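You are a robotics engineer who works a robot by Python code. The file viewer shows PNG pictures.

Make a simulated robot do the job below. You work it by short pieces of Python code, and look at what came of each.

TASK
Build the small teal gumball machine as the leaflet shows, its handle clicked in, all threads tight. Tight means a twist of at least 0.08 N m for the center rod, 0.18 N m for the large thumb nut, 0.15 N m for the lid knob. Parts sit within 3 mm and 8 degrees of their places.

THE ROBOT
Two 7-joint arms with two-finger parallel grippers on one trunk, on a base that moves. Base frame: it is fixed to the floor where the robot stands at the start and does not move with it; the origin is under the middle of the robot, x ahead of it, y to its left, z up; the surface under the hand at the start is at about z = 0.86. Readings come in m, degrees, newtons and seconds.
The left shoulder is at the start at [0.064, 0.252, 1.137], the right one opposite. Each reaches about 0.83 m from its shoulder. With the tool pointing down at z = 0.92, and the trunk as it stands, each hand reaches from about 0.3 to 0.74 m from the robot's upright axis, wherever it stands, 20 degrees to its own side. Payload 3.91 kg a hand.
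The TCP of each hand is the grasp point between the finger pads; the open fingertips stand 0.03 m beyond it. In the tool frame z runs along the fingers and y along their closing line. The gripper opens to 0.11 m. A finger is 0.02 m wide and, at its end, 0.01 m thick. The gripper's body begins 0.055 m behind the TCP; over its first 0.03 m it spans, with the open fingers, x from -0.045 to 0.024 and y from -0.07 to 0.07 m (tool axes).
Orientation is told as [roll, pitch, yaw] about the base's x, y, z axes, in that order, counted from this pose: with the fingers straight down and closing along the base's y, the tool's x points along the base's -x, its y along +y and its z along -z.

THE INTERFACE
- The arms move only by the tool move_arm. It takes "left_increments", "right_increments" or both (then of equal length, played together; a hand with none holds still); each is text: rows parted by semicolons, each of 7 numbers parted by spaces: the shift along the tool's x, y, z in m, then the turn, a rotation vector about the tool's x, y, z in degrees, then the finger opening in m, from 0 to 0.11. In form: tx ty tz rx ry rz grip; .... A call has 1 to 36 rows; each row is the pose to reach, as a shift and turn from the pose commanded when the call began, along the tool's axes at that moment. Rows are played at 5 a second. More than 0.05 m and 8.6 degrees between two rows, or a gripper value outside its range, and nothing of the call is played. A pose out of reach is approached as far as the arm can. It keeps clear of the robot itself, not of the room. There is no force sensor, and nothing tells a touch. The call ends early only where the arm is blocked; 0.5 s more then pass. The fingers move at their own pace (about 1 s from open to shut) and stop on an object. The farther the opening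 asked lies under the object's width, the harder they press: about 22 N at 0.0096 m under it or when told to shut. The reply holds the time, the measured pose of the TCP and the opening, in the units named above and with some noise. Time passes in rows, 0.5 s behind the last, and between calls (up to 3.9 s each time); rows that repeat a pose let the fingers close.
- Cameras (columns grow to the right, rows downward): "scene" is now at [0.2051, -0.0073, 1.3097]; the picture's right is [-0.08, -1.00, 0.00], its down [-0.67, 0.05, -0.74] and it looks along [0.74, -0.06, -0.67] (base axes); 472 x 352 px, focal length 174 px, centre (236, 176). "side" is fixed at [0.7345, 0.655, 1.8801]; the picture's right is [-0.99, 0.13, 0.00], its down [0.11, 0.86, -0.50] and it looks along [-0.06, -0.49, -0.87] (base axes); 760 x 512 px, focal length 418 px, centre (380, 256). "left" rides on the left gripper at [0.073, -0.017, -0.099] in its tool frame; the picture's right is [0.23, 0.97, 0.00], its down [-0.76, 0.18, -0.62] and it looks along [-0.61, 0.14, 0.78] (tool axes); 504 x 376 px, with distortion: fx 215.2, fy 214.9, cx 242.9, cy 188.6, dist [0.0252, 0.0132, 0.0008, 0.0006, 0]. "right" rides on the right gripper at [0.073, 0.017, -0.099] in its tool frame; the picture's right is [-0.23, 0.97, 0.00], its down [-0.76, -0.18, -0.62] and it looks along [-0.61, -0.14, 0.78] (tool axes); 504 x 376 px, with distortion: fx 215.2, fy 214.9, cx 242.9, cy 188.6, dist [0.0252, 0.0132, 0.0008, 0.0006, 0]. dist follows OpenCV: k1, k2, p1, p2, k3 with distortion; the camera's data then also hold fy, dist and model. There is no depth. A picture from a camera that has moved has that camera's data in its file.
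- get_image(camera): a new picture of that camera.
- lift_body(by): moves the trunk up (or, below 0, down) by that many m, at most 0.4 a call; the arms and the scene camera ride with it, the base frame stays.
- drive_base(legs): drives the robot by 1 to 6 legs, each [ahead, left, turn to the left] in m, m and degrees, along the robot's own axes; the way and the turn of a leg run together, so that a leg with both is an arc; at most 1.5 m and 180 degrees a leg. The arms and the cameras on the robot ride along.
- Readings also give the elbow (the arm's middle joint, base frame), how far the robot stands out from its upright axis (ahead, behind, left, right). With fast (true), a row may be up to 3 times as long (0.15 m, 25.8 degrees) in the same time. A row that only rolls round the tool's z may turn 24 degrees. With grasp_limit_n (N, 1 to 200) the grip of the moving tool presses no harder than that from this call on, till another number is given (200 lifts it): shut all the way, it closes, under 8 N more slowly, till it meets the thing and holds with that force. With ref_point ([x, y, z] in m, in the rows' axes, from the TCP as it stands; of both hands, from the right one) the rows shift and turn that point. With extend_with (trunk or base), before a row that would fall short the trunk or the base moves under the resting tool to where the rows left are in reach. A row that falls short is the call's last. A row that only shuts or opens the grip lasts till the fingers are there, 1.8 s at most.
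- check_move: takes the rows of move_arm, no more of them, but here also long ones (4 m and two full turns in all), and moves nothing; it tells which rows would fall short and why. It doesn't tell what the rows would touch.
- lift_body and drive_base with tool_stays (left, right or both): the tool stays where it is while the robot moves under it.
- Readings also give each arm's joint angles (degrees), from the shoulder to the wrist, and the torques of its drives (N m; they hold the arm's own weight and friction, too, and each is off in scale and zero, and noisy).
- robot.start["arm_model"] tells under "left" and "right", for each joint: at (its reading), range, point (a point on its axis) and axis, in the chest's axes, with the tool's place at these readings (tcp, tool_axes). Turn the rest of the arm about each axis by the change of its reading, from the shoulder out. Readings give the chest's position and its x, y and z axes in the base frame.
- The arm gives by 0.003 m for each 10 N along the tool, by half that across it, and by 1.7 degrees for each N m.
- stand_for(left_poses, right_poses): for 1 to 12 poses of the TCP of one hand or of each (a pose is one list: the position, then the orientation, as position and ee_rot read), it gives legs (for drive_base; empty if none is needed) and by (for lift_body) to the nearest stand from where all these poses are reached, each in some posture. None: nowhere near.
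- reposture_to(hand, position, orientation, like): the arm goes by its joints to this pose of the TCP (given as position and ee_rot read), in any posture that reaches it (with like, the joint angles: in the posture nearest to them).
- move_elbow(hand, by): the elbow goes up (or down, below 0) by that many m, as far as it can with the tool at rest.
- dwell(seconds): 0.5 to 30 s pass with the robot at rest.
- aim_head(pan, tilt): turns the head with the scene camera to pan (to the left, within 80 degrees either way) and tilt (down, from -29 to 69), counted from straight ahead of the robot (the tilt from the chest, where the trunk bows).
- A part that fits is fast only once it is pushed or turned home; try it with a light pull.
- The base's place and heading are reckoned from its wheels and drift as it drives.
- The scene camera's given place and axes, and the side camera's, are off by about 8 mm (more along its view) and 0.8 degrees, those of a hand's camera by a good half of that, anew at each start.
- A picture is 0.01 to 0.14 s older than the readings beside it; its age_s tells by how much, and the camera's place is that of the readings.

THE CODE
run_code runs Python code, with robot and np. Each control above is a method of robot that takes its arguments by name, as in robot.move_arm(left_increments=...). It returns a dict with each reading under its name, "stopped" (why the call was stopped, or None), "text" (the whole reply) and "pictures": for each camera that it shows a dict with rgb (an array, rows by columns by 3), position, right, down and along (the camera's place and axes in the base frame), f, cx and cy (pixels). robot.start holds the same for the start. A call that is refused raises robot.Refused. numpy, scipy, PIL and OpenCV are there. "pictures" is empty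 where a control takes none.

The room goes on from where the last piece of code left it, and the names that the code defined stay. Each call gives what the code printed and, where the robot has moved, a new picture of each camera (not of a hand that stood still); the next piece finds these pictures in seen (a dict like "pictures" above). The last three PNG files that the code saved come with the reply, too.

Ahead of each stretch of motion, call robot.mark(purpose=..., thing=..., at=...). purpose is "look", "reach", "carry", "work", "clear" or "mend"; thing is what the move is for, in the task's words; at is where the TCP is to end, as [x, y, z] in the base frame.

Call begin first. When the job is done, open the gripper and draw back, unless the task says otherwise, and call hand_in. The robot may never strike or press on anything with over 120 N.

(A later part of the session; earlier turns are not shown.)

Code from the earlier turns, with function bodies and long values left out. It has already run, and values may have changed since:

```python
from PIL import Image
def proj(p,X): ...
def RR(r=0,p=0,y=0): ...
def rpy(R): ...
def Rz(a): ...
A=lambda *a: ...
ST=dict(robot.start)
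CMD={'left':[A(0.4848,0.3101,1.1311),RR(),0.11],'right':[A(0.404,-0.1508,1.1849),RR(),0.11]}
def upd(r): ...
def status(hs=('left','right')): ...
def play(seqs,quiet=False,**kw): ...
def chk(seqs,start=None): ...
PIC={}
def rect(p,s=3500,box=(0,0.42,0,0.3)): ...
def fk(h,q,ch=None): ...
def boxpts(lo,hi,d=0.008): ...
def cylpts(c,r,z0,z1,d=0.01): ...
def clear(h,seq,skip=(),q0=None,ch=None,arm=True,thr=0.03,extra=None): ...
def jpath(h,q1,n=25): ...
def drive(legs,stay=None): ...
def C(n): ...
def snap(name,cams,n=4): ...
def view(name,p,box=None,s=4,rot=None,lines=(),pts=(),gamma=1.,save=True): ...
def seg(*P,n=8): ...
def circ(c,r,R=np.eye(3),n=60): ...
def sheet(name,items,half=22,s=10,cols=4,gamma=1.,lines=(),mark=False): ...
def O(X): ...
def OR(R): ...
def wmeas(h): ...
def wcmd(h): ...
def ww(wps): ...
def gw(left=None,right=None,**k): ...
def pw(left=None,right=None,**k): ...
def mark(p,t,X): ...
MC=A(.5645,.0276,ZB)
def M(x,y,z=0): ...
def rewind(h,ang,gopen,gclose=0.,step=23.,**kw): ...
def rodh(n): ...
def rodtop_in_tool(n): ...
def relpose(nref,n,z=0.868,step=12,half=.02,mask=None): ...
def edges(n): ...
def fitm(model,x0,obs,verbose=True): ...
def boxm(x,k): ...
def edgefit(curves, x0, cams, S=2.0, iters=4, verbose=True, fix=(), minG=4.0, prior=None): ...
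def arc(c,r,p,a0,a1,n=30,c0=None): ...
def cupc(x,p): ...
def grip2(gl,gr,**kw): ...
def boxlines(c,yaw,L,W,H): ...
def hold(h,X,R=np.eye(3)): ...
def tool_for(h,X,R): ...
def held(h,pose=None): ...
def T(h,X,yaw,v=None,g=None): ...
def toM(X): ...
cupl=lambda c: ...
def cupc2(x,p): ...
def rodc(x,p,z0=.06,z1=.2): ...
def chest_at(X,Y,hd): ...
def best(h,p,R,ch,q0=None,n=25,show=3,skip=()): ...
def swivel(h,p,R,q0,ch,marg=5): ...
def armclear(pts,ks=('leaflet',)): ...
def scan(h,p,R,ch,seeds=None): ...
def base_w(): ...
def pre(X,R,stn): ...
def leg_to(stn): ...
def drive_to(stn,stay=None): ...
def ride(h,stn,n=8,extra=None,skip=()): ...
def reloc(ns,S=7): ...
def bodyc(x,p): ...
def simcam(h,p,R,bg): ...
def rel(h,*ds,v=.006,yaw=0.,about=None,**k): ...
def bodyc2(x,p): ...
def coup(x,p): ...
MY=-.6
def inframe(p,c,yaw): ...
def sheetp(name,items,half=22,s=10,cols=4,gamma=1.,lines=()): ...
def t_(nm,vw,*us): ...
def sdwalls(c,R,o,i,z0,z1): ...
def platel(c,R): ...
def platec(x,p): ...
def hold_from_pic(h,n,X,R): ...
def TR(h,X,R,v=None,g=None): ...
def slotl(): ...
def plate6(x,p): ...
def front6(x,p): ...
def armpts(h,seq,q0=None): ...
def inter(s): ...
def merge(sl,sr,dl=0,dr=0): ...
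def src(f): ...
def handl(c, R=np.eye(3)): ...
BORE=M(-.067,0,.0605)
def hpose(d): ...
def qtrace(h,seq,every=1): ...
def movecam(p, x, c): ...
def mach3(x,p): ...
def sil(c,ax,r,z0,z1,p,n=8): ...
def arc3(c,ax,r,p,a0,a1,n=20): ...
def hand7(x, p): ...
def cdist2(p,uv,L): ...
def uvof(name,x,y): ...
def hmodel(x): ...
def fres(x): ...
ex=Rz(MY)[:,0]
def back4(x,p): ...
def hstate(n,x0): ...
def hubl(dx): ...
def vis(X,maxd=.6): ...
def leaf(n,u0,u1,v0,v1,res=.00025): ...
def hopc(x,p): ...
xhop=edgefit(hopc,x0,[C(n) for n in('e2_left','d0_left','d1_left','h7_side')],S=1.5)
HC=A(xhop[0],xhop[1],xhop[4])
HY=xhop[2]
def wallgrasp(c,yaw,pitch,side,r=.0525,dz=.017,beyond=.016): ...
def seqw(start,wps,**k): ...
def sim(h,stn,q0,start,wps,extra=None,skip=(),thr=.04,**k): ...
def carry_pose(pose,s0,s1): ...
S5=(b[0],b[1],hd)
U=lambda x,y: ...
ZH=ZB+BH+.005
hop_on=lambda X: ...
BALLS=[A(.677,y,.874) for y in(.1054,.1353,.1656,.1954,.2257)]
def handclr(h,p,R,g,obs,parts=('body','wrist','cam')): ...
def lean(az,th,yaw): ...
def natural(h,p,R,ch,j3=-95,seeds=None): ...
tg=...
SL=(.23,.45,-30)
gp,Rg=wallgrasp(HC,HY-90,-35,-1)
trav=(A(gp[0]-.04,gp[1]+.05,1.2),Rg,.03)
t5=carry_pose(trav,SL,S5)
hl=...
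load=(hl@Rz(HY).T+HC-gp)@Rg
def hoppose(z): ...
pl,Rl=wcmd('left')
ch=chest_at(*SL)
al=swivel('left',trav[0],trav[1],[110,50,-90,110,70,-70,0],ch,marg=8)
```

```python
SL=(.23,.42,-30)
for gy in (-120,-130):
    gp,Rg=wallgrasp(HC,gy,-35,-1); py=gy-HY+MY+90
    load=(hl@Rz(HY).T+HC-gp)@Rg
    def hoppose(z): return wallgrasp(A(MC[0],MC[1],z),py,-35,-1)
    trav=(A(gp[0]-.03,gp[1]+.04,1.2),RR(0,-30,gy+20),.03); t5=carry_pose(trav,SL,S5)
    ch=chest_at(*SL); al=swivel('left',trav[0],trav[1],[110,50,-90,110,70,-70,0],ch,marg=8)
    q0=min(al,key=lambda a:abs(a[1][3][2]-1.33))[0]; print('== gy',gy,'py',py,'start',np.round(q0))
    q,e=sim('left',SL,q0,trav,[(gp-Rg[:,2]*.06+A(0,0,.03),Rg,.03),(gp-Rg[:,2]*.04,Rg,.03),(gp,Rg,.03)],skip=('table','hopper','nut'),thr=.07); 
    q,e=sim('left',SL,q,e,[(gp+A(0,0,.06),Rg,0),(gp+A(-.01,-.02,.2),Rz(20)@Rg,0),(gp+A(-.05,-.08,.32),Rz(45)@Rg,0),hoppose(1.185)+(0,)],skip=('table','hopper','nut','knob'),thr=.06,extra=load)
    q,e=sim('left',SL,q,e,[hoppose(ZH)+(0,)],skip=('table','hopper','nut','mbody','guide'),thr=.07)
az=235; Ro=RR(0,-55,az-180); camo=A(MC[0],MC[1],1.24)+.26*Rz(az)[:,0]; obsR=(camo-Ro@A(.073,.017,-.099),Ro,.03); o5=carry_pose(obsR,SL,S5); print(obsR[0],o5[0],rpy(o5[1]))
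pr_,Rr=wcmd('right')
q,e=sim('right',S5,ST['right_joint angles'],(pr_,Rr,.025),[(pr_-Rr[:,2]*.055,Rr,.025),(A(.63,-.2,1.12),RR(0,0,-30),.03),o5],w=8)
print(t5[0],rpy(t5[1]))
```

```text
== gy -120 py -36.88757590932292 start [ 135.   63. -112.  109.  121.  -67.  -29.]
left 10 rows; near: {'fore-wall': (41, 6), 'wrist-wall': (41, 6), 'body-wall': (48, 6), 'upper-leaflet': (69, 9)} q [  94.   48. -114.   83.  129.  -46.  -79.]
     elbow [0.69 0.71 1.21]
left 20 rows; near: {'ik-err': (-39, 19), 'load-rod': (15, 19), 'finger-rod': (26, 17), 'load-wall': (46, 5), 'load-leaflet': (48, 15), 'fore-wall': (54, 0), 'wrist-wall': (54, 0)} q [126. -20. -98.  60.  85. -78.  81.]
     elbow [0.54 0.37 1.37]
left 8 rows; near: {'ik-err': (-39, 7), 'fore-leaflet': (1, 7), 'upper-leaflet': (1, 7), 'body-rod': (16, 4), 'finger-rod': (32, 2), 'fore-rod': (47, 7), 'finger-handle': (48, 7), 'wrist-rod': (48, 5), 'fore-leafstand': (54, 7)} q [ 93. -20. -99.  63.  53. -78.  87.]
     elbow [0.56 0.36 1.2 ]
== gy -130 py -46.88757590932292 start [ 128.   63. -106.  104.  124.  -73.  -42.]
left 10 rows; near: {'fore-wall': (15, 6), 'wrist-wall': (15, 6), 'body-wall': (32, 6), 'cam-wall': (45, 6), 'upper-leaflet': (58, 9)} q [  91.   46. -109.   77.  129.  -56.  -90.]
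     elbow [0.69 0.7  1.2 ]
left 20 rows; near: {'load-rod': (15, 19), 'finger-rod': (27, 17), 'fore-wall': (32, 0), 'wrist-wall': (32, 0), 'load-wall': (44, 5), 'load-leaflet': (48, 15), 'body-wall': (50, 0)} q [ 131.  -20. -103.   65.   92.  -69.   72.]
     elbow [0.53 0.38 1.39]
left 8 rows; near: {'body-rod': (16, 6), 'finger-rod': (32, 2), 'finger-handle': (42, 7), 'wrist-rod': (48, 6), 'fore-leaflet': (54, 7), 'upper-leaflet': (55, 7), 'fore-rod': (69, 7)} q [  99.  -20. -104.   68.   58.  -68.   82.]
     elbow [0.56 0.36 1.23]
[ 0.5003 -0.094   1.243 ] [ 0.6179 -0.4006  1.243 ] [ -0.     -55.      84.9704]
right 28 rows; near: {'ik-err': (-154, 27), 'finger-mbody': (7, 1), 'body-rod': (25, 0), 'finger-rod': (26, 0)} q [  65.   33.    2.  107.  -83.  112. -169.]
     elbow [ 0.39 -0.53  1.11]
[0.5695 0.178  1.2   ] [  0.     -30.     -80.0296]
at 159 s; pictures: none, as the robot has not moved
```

```python
SL=(.23,.44,-30)
gy=HY-90; gp,Rg=wallgrasp(HC,gy,-35,-1); py=MY-90
load=(hl@Rz(HY).T+HC-gp)@Rg
def hoppose(z): return wallgrasp(A(MC[0],MC[1],z),py,-35,-1)
trav=(A(gp[0]-.03,gp[1]+.04,1.2),Rg,.03); t5=carry_pose(trav,SL,S5); print(t5[0],rpy(t5[1]))
ch=chest_at(*SL); al=swivel('left',trav[0],trav[1],[110,50,-90,110,70,-70,0],ch,marg=8)
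qT=min(al,key=lambda a:abs(a[1][3][2]-1.33))[0]; print(np.round(qT))
pr_,Rr=wcmd('right')
for az,mode in ((211,'under'),(205,'top')):
    if mode=='under': Ro=RR(0,-55,az-180)
    else: Ro=RR(0,70,az)
    camo=A(MC[0],MC[1],1.24 if mode=='under' else 1.33)+.26*Rz(az)[:,0]; obsR=(camo-Ro@A(.073,.017,-.099),Ro,.03); o5=carry_pose(obsR,SL,S5); print(mode,obsR[0],o5[0],rpy(o5[1]))
    mid=(A(.63,-.2,1.12),RR(0,0,-30),.03) if mode=='under' else (A(.62,-.2,1.12),RR(0,45,-100),.03)
    q,e=sim('right',S5,ST['right_joint angles'],(pr_,Rr,.025),[(pr_-Rr[:,2]*.055,Rr,.025),mid,o5],w=8)
    print(proj(simcam('right',*obsR[:2],PIC['h1_right']['rgb']),np.array([M(0,0,.283),M(0,0,.33),M(0,0,.1)])))
# left: lead-in by rows, then joint move
pl,Rl=wcmd('left')
q1,e1=sim('left',S5,ST['left_joint angles'],(pl,Rl,.056),[(pl-ex*.035,Rl,.056),(A(.42,.03,1.03),RR(0,-55,-5),.05)],skip=('guide','handle','chute','mbody'))
js=[fk('left',q1+(qT-q1)*t) for t in np.linspace(0,1,14)]
for j in js: print(np.round(j[0],2),np.round(rpy(j[1])),np.round(j[2][3],2))
clear('left',[(j[0],j[1],.05) for j in js],arm=False,thr=.07)
```

```text
[0.5818 0.1188 1.2   ] [  0.    -35.    -53.742]
[ 127.   61. -103.  115.  106.  -59.    0.]
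under [ 0.4563 -0.0571  1.243 ] [ 0.5713 -0.408   1.243 ] [  0.     -55.      60.9704]
right 25 rows; near: {'ik-err': (-139, 24), 'finger-mbody': (7, 0), 'body-rod': (26, 0), 'finger-rod': (27, 0)} q [  36.   69.   -1.  117.  -78.   73. -169.]
     elbow [ 0.22 -0.65  1.15]
[[258.8022  96.8467]
 [266.1773 138.3758]
 [227.2842 -89.4339]]
top [ 0.3839 -0.0377  1.2275] [ 0.4988 -0.4273  1.2275] [   0.       70.     -125.0296]
right 16 rows; near: {'finger-mbody': (7, 0), 'body-rod': (25, 0), 'finger-rod': (26, 0)} q [ 90. 101. -72. 126. -35.  39. -53.]
     elbow [ 0.11 -0.68  1.26]
[[255.3205  77.484 ]
 [248.1481  35.6329]
 [270.4432 163.8163]]
left 7 rows; near: {'ik-err': (-59, 6)} q [  5.   3. -49. 141. -46. -92.  28.]
     elbow [0.13 0.16 0.91]
[ 0.44 -0.    1.01] [ 10. -56.  -5.] [0.13 0.16 0.91]
[ 0.46 -0.05  1.02] [ 15. -59. -24.] [0.18 0.18 0.92]
[ 0.47 -0.08  1.02] [ 23. -58. -45.] [0.23 0.21 0.93]
[ 0.48 -0.1   1.02] [ 30. -54. -62.] [0.28 0.23 0.95]
[ 0.49 -0.11  1.01] [ 33. -48. -74.] [0.32 0.25 0.98]
[ 0.5 -0.1  1. ] [ 33. -42. -81.] [0.35 0.28 1.02]
[ 0.51 -0.08  1.  ] [ 31. -35. -84.] [0.38 0.3  1.06]
[ 0.53 -0.06  1.  ] [ 28. -30. -85.] [0.4  0.32 1.11]
[ 0.54 -0.02  1.02] [ 24. -26. -83.] [0.4  0.34 1.15]
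[0.56 0.01 1.04] [ 20. -24. -79.] [0.4  0.37 1.2 ]
[0.57 0.04 1.07] [ 16. -23. -74.] [0.39 0.39 1.24]
[0.58 0.07 1.1 ] [ 11. -25. -68.] [0.37 0.4  1.28]
[0.58 0.1  1.15] [  6. -29. -62.] [0.34 0.42 1.3 ]
[0.58 0.12 1.2 ] [  0. -35. -54.] [0.31 0.44 1.33]
left 14 rows; near: {'body-rod': (-3, 8), 'finger-rod': (-3, 9), 'finger-mbody': (9, 8), 'wrist-rod': (13, 9), 'finger-guide': (31, 1), 'finger-handle': (42, 0), 'body-leaflet': (48, 11), 'cam-rod': (49, 9), 'cam-guide': (55, 7), 'finger-leaflet': (56, 12), 'cam-mbody': (59, 7), 'body-mbody': (61, 7), 'body-guide': (61, 7), 'cam-handle': (62, 6), 'cam-leaflet': (67, 10)} q [  50.   36. -104.  128.  -48.  -99.   96.]
at 159 s; pictures: none, as the robot has not moved
```

```python
Ro=RR(0,70,208); camo=A(MC[0],MC[1],1.33)+.25*Rz(208)[:,0]; obsR=(camo-Ro@A(.073,.017,-.099),Ro,.03); o5=carry_pose(obsR,SL,S5)
wr=[(pr_-Rr[:,2]*.055,Rr,.025,.03),(A(.60,-.22,1.12),RR(0,45,-100),.03),o5]
t5=(A(.60,.09,1.23),t5[1],.03)
for via in ([(A(.44,-.07,.99),RR(0,-45,-8),.05),(A(.50,-.09,1.18),RR(0,-35,-35),.04),(A(.56,-.02,1.235),RR(0,-35,-48),.03)],
            [(A(.45,-.06,1.0),RR(0,-40,-8),.05),(A(.49,-.06,1.15),RR(0,-20,-30),.04),(A(.55,0,1.235),RR(0,-25,-45),.03)]):
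    wl=[(pl-ex*.03,Rl,.056,.03)]+via+[t5]
    s=merge(seqw((pl,Rl,.056),wl),seqw((pr_,Rr,.025),wr))
    sl=pw(wl)['left']; sr=pw(None,wr)['right']; s=merge(sl,sr)
    qtrace('left',sl,2); clear('left',sl,skip=('guide','handle','chute')); inter(s); print(chk(s))
```

```text
0 [0.456 0.029 0.937] [  1. -80.  -1.] [  49.   36. -105.  129.  -50. -100.   96.] 0.1 el [0.31 0.33 1.02] wr [0.27 0.03 0.97]
2 [0.435 0.023 0.941] [  1. -78.  -2.] [  48.   35. -106.  132.  -50. -103.   93.] 0.0 el [0.31 0.33 1.01] wr [0.25 0.03 0.98]
4 [ 0.434 -0.01   0.958] [  2. -66.  -5.] [  49.   30.  -99.  137.  -33. -105.   85.] 0.0 el [0.33 0.3  1.01] wr [ 0.26 -0.    1.04]
6 [ 0.438 -0.048  0.979] [  1. -53.  -7.] [  51.   22.  -87.  138.  -11. -110.   78.] 0.0 el [0.35 0.26 1.01] wr [ 0.29 -0.03  1.09]
8 [ 0.45  -0.073  1.023] [  0. -43. -13.] [  26.    2.  -54.  138.  -16. -112.   34.] 0.1 el [0.25 0.15 0.93] wr [ 0.32 -0.04  1.16]
10 [ 0.474 -0.081  1.097] [  1. -39. -24.] [  21.  -20.  -38.  138.  -22. -112.   -2.] 21.1 el [0.22 0.03 0.95] wr [ 0.35 -0.03  1.22]
12 [ 0.499 -0.084  1.168] [  0. -36. -34.] [  32.  -20.  -31.  135.   -7. -112.   -5.] 63.8 el [0.28 0.03 0.97] wr [ 0.39 -0.02  1.26]
14 [ 0.538 -0.045  1.215] [  0. -35. -43.] [  43.  -20.  -17.  129.    6. -112.  -15.] 86.4 el [0.33 0.04 1.  ] wr [0.44 0.03 1.29]
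16 [0.574 0.017 1.233] [  0. -35. -50.] [  76.   22.  -29.  115.   69. -112.   17.] 0.1 el [0.44 0.27 1.14] wr [0.5  0.1  1.39]
18 [0.596 0.08  1.23 ] [  0. -35. -53.] [  74.   29.  -24.  111.   74. -110.    5.] 0.0 el [0.42 0.31 1.14] wr [0.53 0.17 1.39]
19 [0.6  0.09 1.23] [  0. -35. -54.] [  73.   30.  -23.  110.   74. -110.    3.] 0.2 el [0.41 0.32 1.14] wr [0.53 0.18 1.39]
left 20 rows; near: {'ik-err': (-95, 15), 'finger-mbody': (23, 0)} q [  73.   30.  -23.  110.   74. -110.    3.]
arm gap mm [110, 128, 138, 144, 148, 154, 163, 169, 168, 166, 171, 182, 206, 249, 296, 337, 373, 384, 384, 384]
every row is in reach
0 [0.456 0.029 0.937] [  1. -80.  -1.] [  49.   36. -105.  129.  -50. -100.   96.] 0.1 el [0.31 0.33 1.02] wr [0.27 0.03 0.97]
2 [0.435 0.025 0.941] [  1. -78.  -2.] [  48.   35. -106.  132.  -50. -103.   93.] 0.3 el [0.31 0.33 1.01] wr [0.25 0.03 0.98]
4 [ 0.437 -0.001  0.959] [  2. -66.  -5.] [  50.   31.  -98.  137.  -33. -105.   86.] 0.0 el [0.32 0.31 1.01] wr [0.26 0.01 1.04]
6 [ 0.444 -0.031  0.98 ] [  1. -53.  -6.] [  52.   25.  -87.  139.  -10. -109.   79.] 0.0 el [0.35 0.27 1.01] wr [ 0.29 -0.02  1.1 ]
8 [ 0.452 -0.056  1.009] [  1. -40. -10.] [  65.   20.  -82.  137.   19. -112.   84.] 0.1 el [0.4  0.25 1.06] wr [ 0.33 -0.04  1.15]
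10 [ 0.469 -0.06   1.073] [  1. -30. -19.] [  73.   19.  -69.  134.   45. -112.   75.] 0.1 el [0.43 0.24 1.11] wr [ 0.38 -0.03  1.24]
12 [ 0.49  -0.057  1.14 ] [  0. -22. -29.] [  82.   19.  -59.  126.   67. -112.   63.] 0.0 el [0.45 0.24 1.16] wr [ 0.42 -0.02  1.32]
14 [ 0.524 -0.026  1.198] [ -0. -23. -39.] [  87.   23.  -51.  119.   76. -110.   46.] 0.0 el [0.45 0.27 1.19] wr [0.46 0.02 1.37]
16 [0.563 0.024 1.232] [ -0. -28. -47.] [  87.   31.  -44.  114.   80. -106.   26.] 0.0 el [0.43 0.31 1.2 ] wr [0.5  0.09 1.4 ]
18 [0.595 0.081 1.231] [ -0. -34. -53.] [ 81.  39. -38. 111.  82. -99.   8.] 0.0 el [0.4  0.36 1.18] wr [0.53 0.17 1.39]
19 [0.6  0.09 1.23] [  0. -35. -54.] [ 80.  40. -37. 110.  83. -98.   5.] 0.3 el [0.4  0.36 1.18] wr [0.53 0.18 1.39]
left 20 rows; near: {'finger-mbody': (23, 0)} q [ 80.  40. -37. 110.  83. -98.   5.]
arm gap mm [110, 128, 138, 143, 147, 154, 164, 176, 175, 173, 179, 193, 218, 257, 301, 337, 371, 384, 384, 384]
every row is in reach
at 159 s; pictures: scene, side
```

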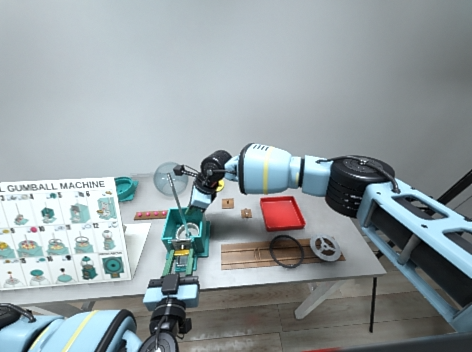

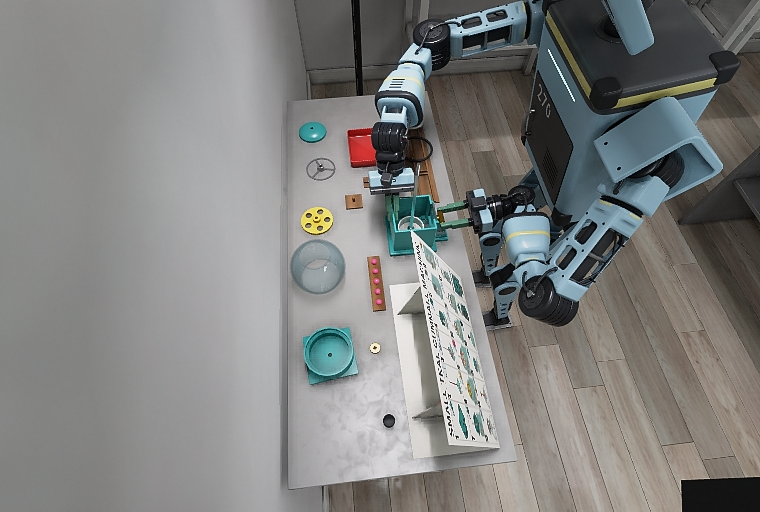

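```python
pl,Rl=wcmd('left'); pr_,Rr=wcmd('right')
mark('clear','gold handle',t5[0])
a=(O(pl+ex*.003),OR(Rl)); b_=(CMD['right'][0],CMD['right'][1])
pre_l=[a+(0,),a+(0,),a+(.056,)]; pre_r=[b_+(0,),b_+(0,),b_+(.025,)]
st={'left':list(a+(.056,)),'right':list(b_+(.025,))}
wl=[(pl-ex*.03,Rl,.056,.03)]+via+[t5]
sl=pw(wl,start=st)['left']; sr=pw(None,wr,start=st)['right']
s=merge(pre_l+sl,pre_r+sr); c=chk(s); print(c); assert 'every row' in c
clear('right',s['right'])
play(s)
snap('i0',['scene','side','left','right'])
sheet('v1',[('i0_scene',BORE),('i0_side',BORE),('i0_left',BORE)],half=30,s=8,cols=3,gamma=.8)
```

```text
every row is in reach
right 22 rows; near: {'finger-mbody': (-1, 0), 'body-rod': (20, 0), 'finger-rod': (23, 2)} q [ 89.  98. -71. 122. -34.  41. -56.]
left pos [0.5984 0.0903 1.2316] rot [-0.1, -34.8, -53.9] grip 0.0306 | err mm [-0.   0.   1.6] deg [ 0.11  0.18 -0.14]
   q [90.0, 47.2, -50.5, 109.3, 89.8, -87.5, 5.9] tau [17.89, 0.84, 6.27, 0.13, -0.11, 0.42, -0.11] elbow [0.3794, 0.3861, 1.2218]
right pos [ 0.509  -0.4251  1.227 ] rot [0.5, 69.8, -121.4] grip 0.03 | err mm [-0.8 -0.3 -0.5] deg [-0.26 -0.04  0.23]
   q [89.1, 97.4, -71.0, 121.5, -33.8, 41.9, -55.6] tau [4.9, 1.64, 8.54, -0.52, 0.48, -0.63, 0.03] elbow [0.1255, -0.6754, 1.26]
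   t 164.1 base [0.125, -0.0895, 0.0] chest [0.1193, -0.0902, 1.2512] trunk [-0.5, 0.014]
at 164 s; pictures: scene, right, left, side, v1.png
```

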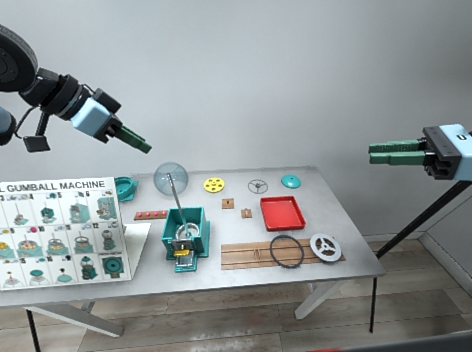

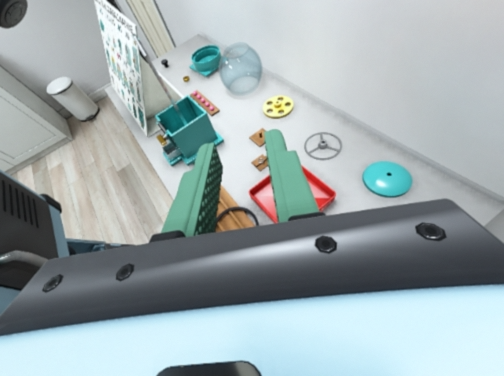

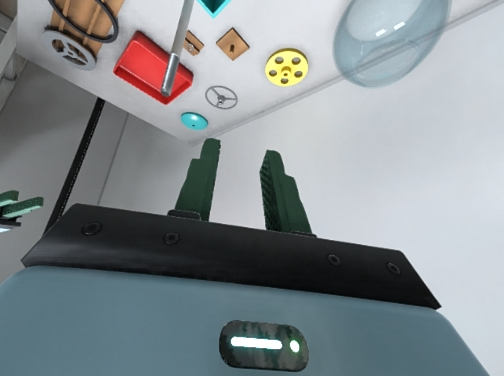

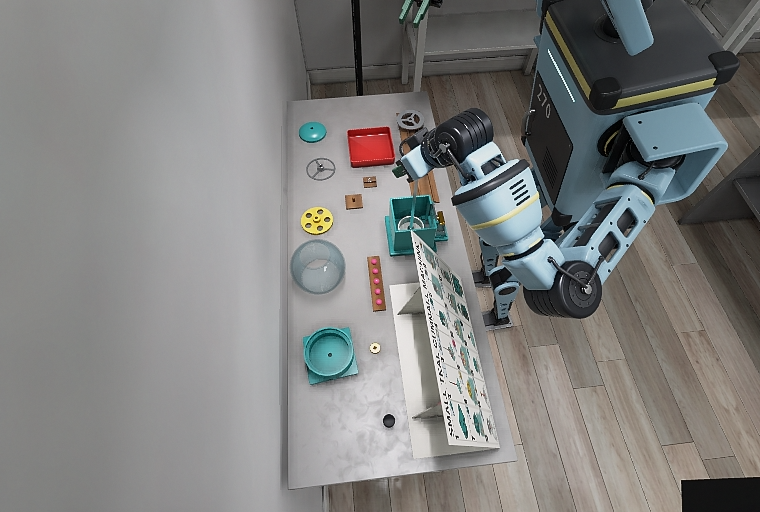

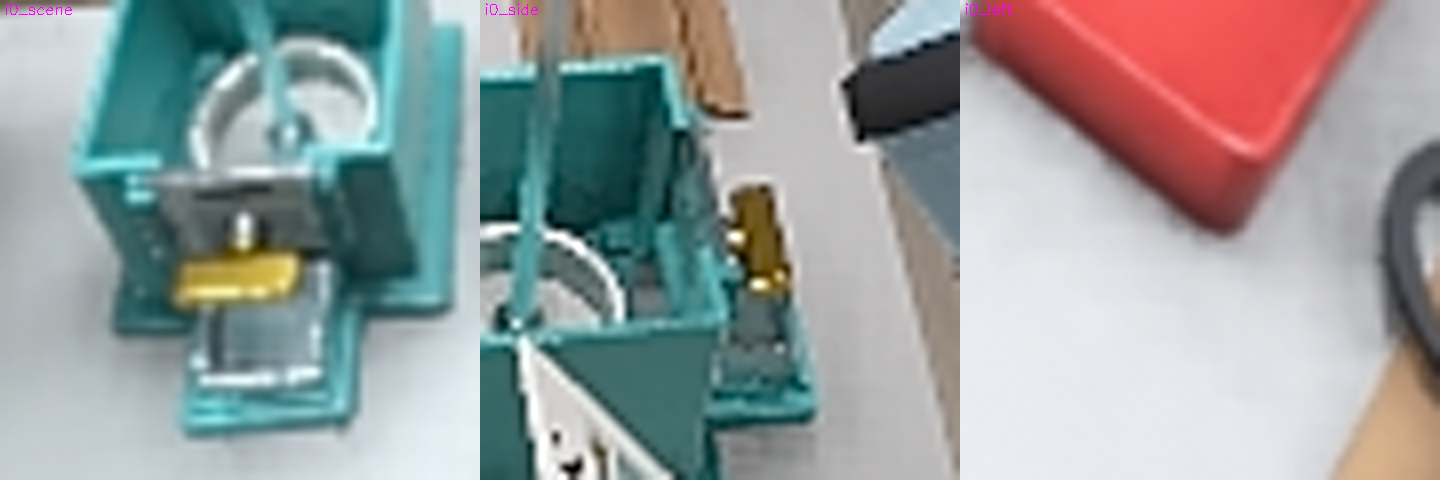

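```python
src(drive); ride('left',SL); ride('right',SL)
mark('reach','teal hopper',gp)
r=upd(robot.move_elbow(hand='left',by=.13)); print(r['text'][:300]); status()
r=drive_to(SL); print(r['stopped']); status()
snap('i1',['scene','side','left','right'])
reloc(['i1_scene','i1_left','i1_right']); print(base_w())
```

```text
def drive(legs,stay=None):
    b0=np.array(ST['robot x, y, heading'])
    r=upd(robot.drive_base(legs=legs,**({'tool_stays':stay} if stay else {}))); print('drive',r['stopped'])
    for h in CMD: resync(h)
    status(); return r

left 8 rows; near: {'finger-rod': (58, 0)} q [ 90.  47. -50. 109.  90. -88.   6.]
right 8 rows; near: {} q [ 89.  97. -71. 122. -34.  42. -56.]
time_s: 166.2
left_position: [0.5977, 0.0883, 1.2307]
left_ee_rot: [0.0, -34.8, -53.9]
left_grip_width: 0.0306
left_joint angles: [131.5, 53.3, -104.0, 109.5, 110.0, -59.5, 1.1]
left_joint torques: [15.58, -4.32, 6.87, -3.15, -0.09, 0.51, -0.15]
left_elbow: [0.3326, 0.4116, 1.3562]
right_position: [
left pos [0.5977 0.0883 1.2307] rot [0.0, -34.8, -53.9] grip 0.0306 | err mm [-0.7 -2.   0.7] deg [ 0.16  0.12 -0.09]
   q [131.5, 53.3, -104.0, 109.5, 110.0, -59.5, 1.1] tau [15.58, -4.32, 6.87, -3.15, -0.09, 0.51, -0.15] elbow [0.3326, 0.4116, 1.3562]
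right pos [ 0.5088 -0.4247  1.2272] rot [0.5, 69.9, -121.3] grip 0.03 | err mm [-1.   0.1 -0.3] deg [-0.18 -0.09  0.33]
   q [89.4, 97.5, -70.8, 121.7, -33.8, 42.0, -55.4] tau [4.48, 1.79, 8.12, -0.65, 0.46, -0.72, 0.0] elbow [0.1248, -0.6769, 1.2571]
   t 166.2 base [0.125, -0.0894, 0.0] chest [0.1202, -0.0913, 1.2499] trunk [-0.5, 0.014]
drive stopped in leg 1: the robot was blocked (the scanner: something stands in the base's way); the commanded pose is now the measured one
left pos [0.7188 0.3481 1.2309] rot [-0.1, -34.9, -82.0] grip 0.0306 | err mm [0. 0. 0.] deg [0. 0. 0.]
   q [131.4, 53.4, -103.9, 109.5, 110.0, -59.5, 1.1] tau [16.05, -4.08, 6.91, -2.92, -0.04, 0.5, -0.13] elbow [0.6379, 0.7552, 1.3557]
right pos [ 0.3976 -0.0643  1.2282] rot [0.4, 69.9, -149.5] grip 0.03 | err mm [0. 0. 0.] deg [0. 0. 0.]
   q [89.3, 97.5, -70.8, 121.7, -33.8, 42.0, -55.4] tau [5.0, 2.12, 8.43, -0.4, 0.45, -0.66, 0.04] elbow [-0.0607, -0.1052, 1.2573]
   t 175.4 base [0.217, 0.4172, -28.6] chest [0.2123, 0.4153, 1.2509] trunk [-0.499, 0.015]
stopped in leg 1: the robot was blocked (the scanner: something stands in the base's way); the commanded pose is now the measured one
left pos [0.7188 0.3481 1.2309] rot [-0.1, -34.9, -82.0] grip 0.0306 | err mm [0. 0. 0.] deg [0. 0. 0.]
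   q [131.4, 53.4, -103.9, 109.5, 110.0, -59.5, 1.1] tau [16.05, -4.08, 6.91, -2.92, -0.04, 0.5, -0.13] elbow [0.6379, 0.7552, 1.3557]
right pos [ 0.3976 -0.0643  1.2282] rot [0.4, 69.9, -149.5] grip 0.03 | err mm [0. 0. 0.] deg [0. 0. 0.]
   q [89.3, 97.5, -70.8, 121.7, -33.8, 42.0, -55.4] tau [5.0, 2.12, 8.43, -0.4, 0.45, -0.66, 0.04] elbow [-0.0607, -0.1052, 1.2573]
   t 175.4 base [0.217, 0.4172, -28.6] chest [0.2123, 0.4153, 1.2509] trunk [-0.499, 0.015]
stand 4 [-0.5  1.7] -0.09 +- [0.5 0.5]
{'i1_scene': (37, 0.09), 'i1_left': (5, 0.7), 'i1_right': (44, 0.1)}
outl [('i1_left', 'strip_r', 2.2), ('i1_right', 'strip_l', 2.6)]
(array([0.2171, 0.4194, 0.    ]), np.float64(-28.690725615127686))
at 175 s; pictures: scene, right, left, side
```

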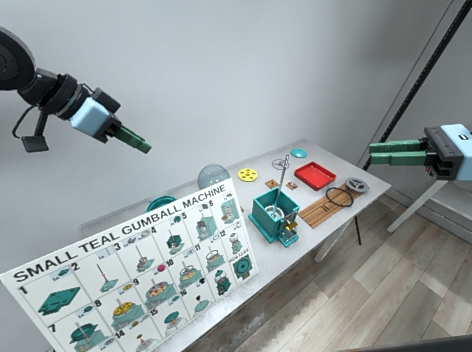

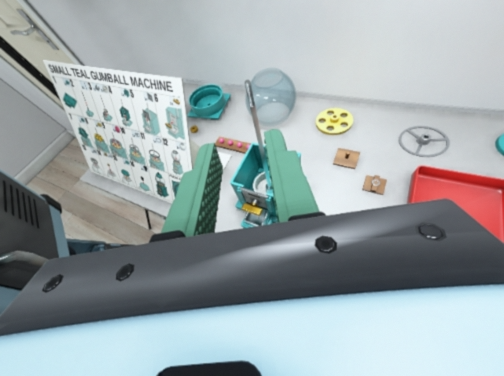

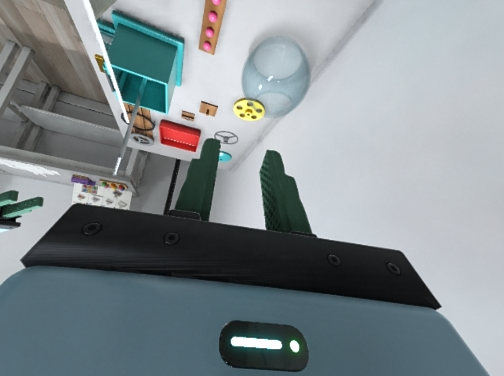

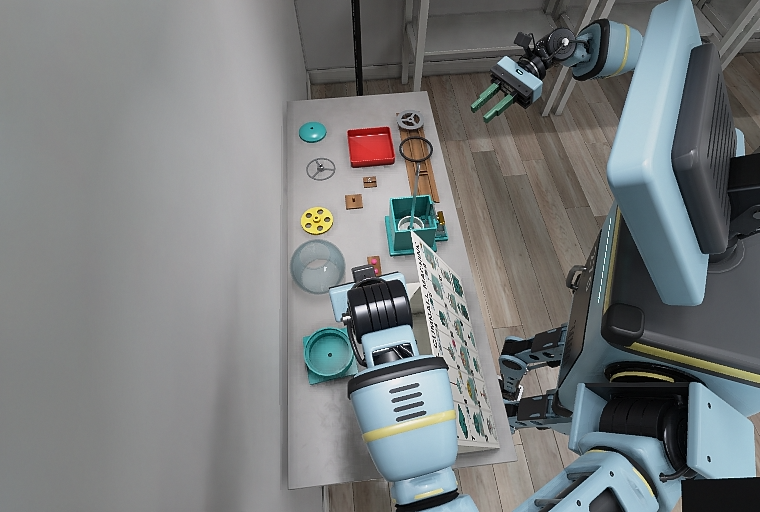

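```python
b,hd=base_w(); SL=(b[0],b[1],hd)
pc,Rc=wcmd('left')
hov=(gp-Rg[:,2]*.045+A(0,0,.005),Rg,.03)
wl=[(gp-Rg[:,2]*.07+A(0,0,.06),Rg,.03),hov]
q,e=sim('left',SL,ST['left_joint angles'],(pc,Rc,.03),wl+[(gp,Rg,.03)],skip=('table','nut'),thr=.07); 
q,e=sim('left',SL,q,e,[(gp+A(0,0,.2),Rg,0),(gp+A(-.03,-.06,.32),Rg,0),hoppose(1.185)+(0,)],skip=('table','hopper','nut','knob'),thr=.06,extra=load)
q,e=sim('left',SL,q,e,[hoppose(ZH)+(0,)],skip=('table','hopper','nut','mbody','guide'),thr=.06)
print(gp,hov[0])
Image.fromarray(rect(C('i1_scene'),3400,(0,.42,.1,.3))).save('v1.png')
```

```text
left 11 rows; near: {'finger-hopper': (0, 10), 'body-hopper': (27, 10), 'cam-knob': (40, 10), 'fore-leaflet': (46, 10), 'body-leaflet': (61, 4), 'cam-hopper': (67, 10)} q [  97.   48. -119.   97.   88.  -24.   -8.]
     elbow [0.67 0.72 1.22]
left 19 rows; near: {'load-rod': (15, 18), 'finger-rod': (41, 16), 'load-leaflet': (48, 14), 'fore-leaflet': (48, 0), 'load-wall': (59, 0)} q [ 128.   -3. -101.   81.  106.  -50.   24.]
     elbow [0.59 0.45 1.39]
left 8 rows; near: {'body-rod': (19, 4), 'cam-leaflet': (24, 7), 'finger-handle': (31, 7), 'finger-rod': (33, 2), 'fore-leaflet': (38, 7), 'wrist-leaflet': (44, 7), 'wrist-rod': (52, 5), 'body-leaflet': (55, 7)} q [ 114.   -9. -120.   84.   83.  -30.   41.]
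     elbow [0.59 0.41 1.3 ]
[0.7585 0.354  0.9005] [0.7557 0.3796 0.9424]
at 175 s; pictures: v1.png
```

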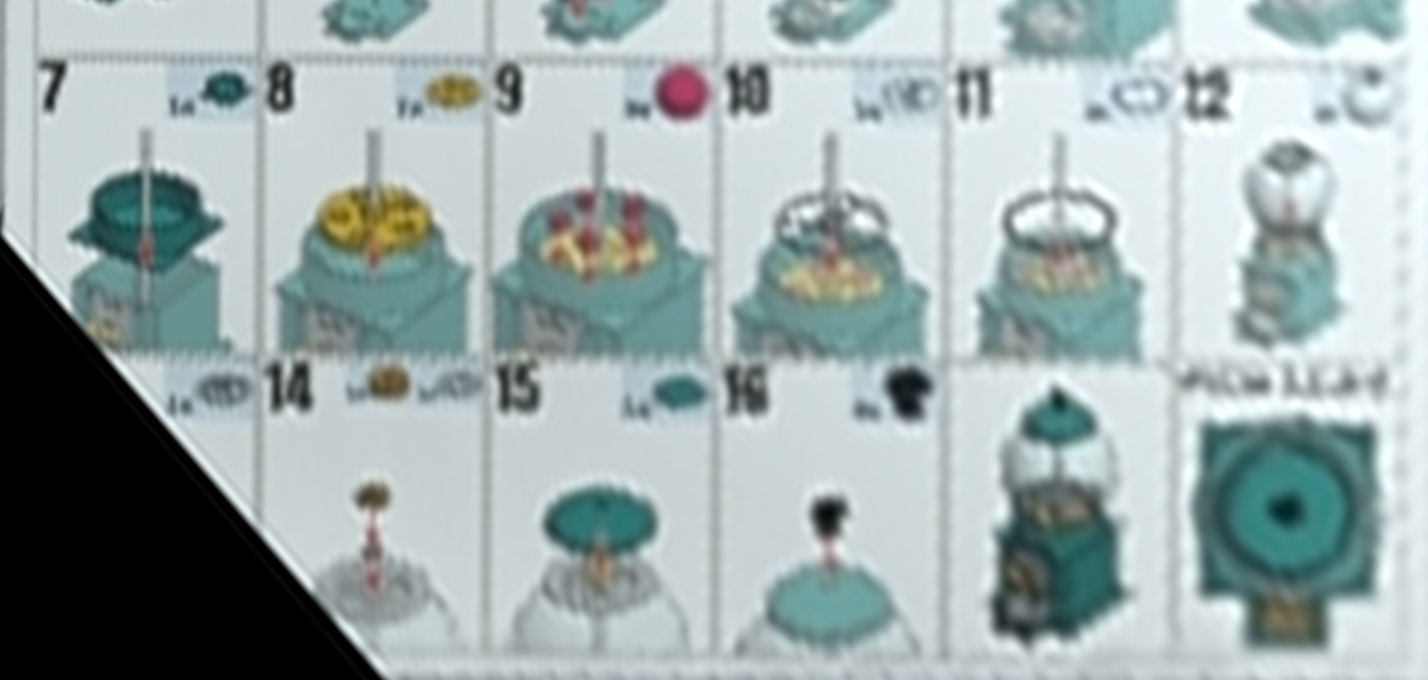

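```python
gp,Rg=wallgrasp(HC,gy,-35,-1,r=.0508,dz=.021)
hov=(gp-Rg[:,2]*.04+A(0,0,.004),Rg,.03,.08)
mark('reach','teal hopper',gp)
gw([(gp-Rg[:,2]*.06+A(0,0,.06),Rg,.03),hov])
snap('i2',['left','side'])
view('v1','i2_left',(0,0,504,240),s=3,rot=True,lines=hopc(xhop,C('i2_left')))
```

```text
left pos [0.7569 0.3753 0.9408] rot [-0.1, -35.1, -83.7] grip 0.0306 | err mm [-0.8 -0.3 -0.5] deg [-0.11  0.07 -0.14]
   q [101.3, 54.0, -116.7, 102.9, 90.1, -29.5, -9.6] tau [17.39, -0.78, 6.57, 0.12, 0.07, 0.4, -0.16] elbow [0.6606, 0.7482, 1.2348]
   t 177.6 base [0.217, 0.4172, -28.6] chest [0.2127, 0.4151, 1.2504] trunk [-0.499, 0.015]
at 178 s; pictures: scene, left, side, v1.png
```

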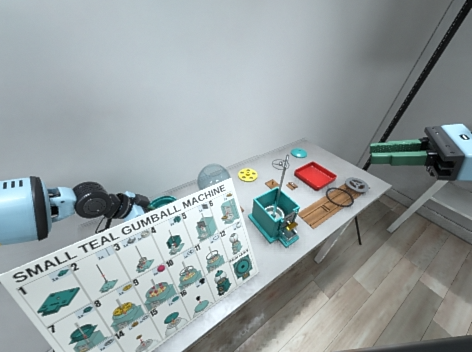

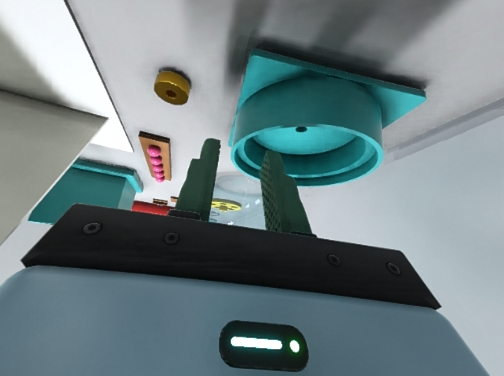

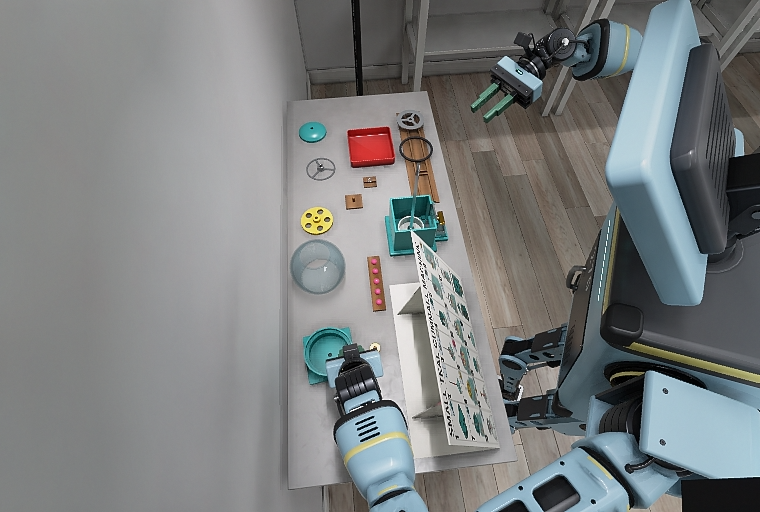

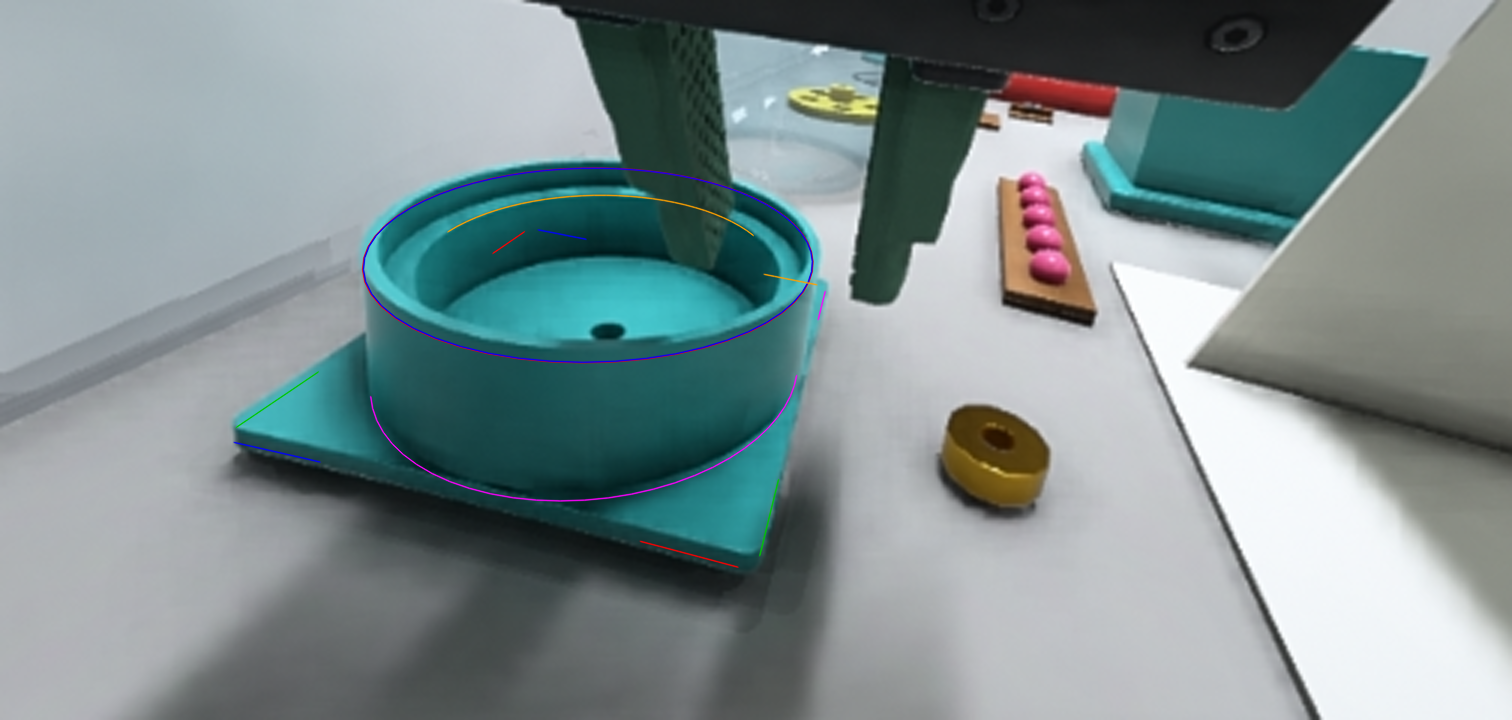

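```python
def hopm(c,Q,sh,p,skipf=True):
    a,tp,ro,H,ri,hl_,rl,rh=sh; f=lambda u,v,z:c+Q@A(u,v,z); ax=Q[:,2]
    e=Q.T@(p['position']-c); el=np.degrees(np.arctan2(e[2]-H,np.hypot(e[0],e[1])))
    ar=lambda z,r,a0,a1,n=30:arc3(f(0,0,z),ax,r,p,a0,a1,n)
    L=[ar(0,ro,-60,60)]+sil(c,ax,ro*1.0,.004,H-.004,p)[:0]
    dd=np.hypot(e[0],e[1]); ta=np.degrees(np.arccos(min(ro/dd,1)))
    L+=[seg(ar(.006,ro,s_*ta,s_*ta,1)[0],ar(H-.004,ro,s_*ta,s_*ta,1)[0],n=14) for s_ in(1,-1)] if dd>ro*1.5 else [None,None]
    L+=[ar(H,ro,-70,70),ar(H,ro,90,270,40),ar(H,ri,-70,70)]
    L+=[ar(H,ri,110,250),ar(hl_,rl,110,250)] if el>10 else [None,None]
    L+=[ar(0,rl,140,220),ar(0,rh,0,360,16)] if el>20 else [None,None]
    cs_=((1,1),(1,-1),(-1,-1),(-1,1))
    for i in range(4):
        (u0,v0),(u1,v1)=cs_[i],cs_[(i+1)%4]; nrm=A(u0+u1,v0+v1,0)/2; front=(e@nrm)>a*1.3
        for t0,t1 in ((.04,.25),(.75,.96)):
            P=[A(a*(u0+(u1-u0)*t),a*(v0+(v1-v0)*t),0) for t in(t0,t1)]; m=(P[0]+P[1])/2
            # hidden behind the round wall?
            tt=np.linspace(0,1,60)[:,None]; ray_=m+tt*(e-m)*.7; hid=((np.hypot(ray_[:,0],ray_[:,1])<ro+.004)&(ray_[:,2]<H+.004)&(ray_[:,2]>.002)).any()
            L.append(None if hid else seg(f(*P[0]),f(*P[1]),n=8))
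            L.append(seg(f(*(P[0]-A(0,0,tp))),f(*(P[1]-A(0,0,tp))),n=8) if front else None)
    return L
def freeze(fn,x0,cams):
    masks={id(p):[l is not None for l in fn(x0,p)] for p in cams}
    def g(x,p):
        L=fn(x,p); L0=fn(x0,p)
        return [(l if l is not None else l0) if m else None for l,l0,m in zip(L,L0,masks[id(p)])]
    return g
nn_=lambda L:[l for l in L if l is not None]
cams=[C(n) for n in('i2_left','d0_left','d1_left','e2_left','h7_side')]
def hfit(x,p):
    i=[id(c) for c in cams].index(id(p)); off=np.r_[np.zeros(3),x[12:]].reshape(-1,3)[i]
    return hopm(x[:3]+off,Rz(x[3]),x[4:12],p)
x0=np.r_[.8105,.3505,.872,6.3,.0586,.005,.0572,.034,.0535,.026,.047,.005,np.tile([.001,0,-.001],4)]
xx=edgefit(freeze(hfit,x0,cams),x0,cams,S=1.8,fix=(14,17,20,23)[:0])
print(np.round(xx[4:12]*1e3,1))
view('v1',cams[0],(200,20,450,200),s=6,rot=True,lines=nn_(hfit(xx,cams[0])))
```

```text
[  53.7151  -92.4723  -69.2131    6.1747   37.0148   -0.05     35.9783   20.8312   35.8161   14.7688   30.8719    2.8174  113.2434  -17.1259 -188.8109
  -21.828   -98.6812 -187.6986  175.4023  270.6834  -28.3901    0.4661  -96.9325 -562.7185] n 1461 med 0.19
[37014.8   -50.  35978.3 20831.2 35816.1 14768.8 30871.9  2817.4]
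at 178 s; pictures: v1.png
```

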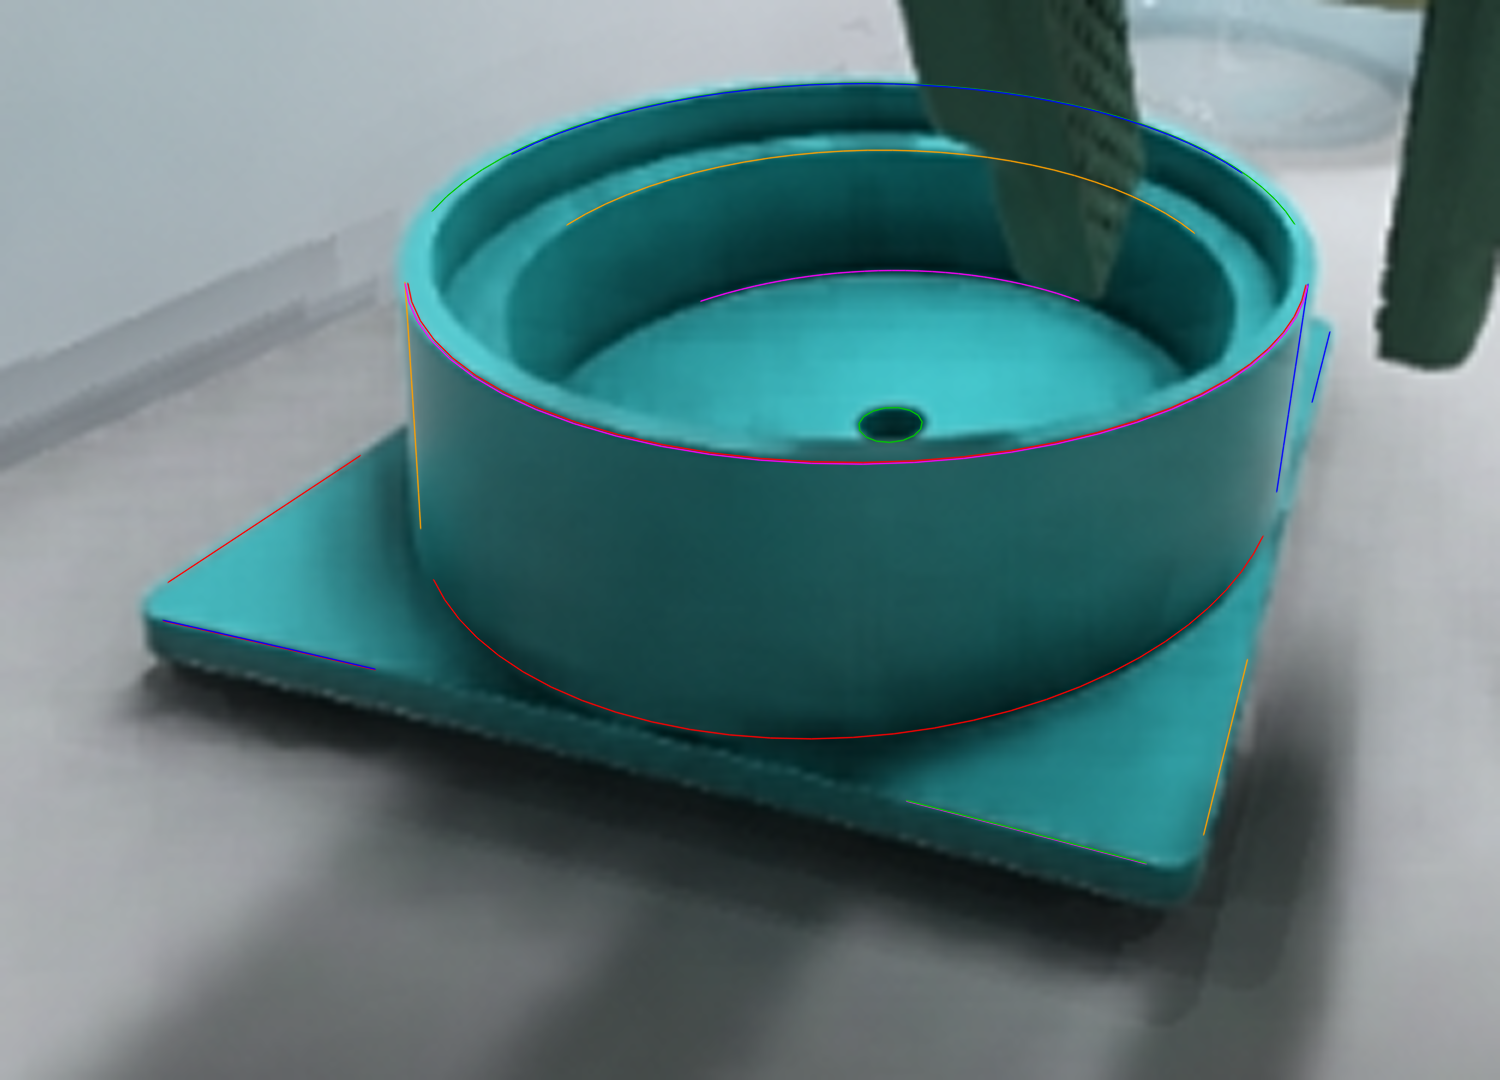

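```python
def hopm2(c,Q,sh,p):
    L=hopm(c,Q,sh,p); L[4]=None; L[5]=None
    for i in range(11,len(L),2): L[i]=None
    return L
def hfit(x,p):
    i=[id(c) for c in cams].index(id(p)); off=np.r_[np.zeros(3),x[12:]].reshape(-1,3)[i]
    return hopm2(x[:3]+off,Rz(x[3]),x[4:12],p)
x0=np.r_[.8105,.3505,.872,6.2,.0588,.005,.0574,.0335,.054,.025,.0485,.0048,np.tile([.001,0,-.001],4)]
xx=edgefit(freeze(hfit,x0,cams),x0,cams,S=1.8,fix=(4,5))
print(np.round(xx[4:12]*1e3,1)); HSH=xx[4:12].copy()
view('v1',cams[0],(200,20,450,200),s=6,rot=True,lines=nn_(hfit(xx,cams[0])))
```

```text
[ 0.8116  0.3493  0.8728  6.1377  0.0588  0.005   0.0577  0.034   0.0546  0.0239  0.0478  0.0045  0.0001 -0.     -0.0019  0.0002  0.001  -0.0013  0.0002
  0.0012 -0.0022  0.0007  0.0016  0.0014] n 1047 med 0.1
[58.8  5.  57.7 34.  54.6 23.9 47.8  4.5]
at 178 s; pictures: v1.png
```

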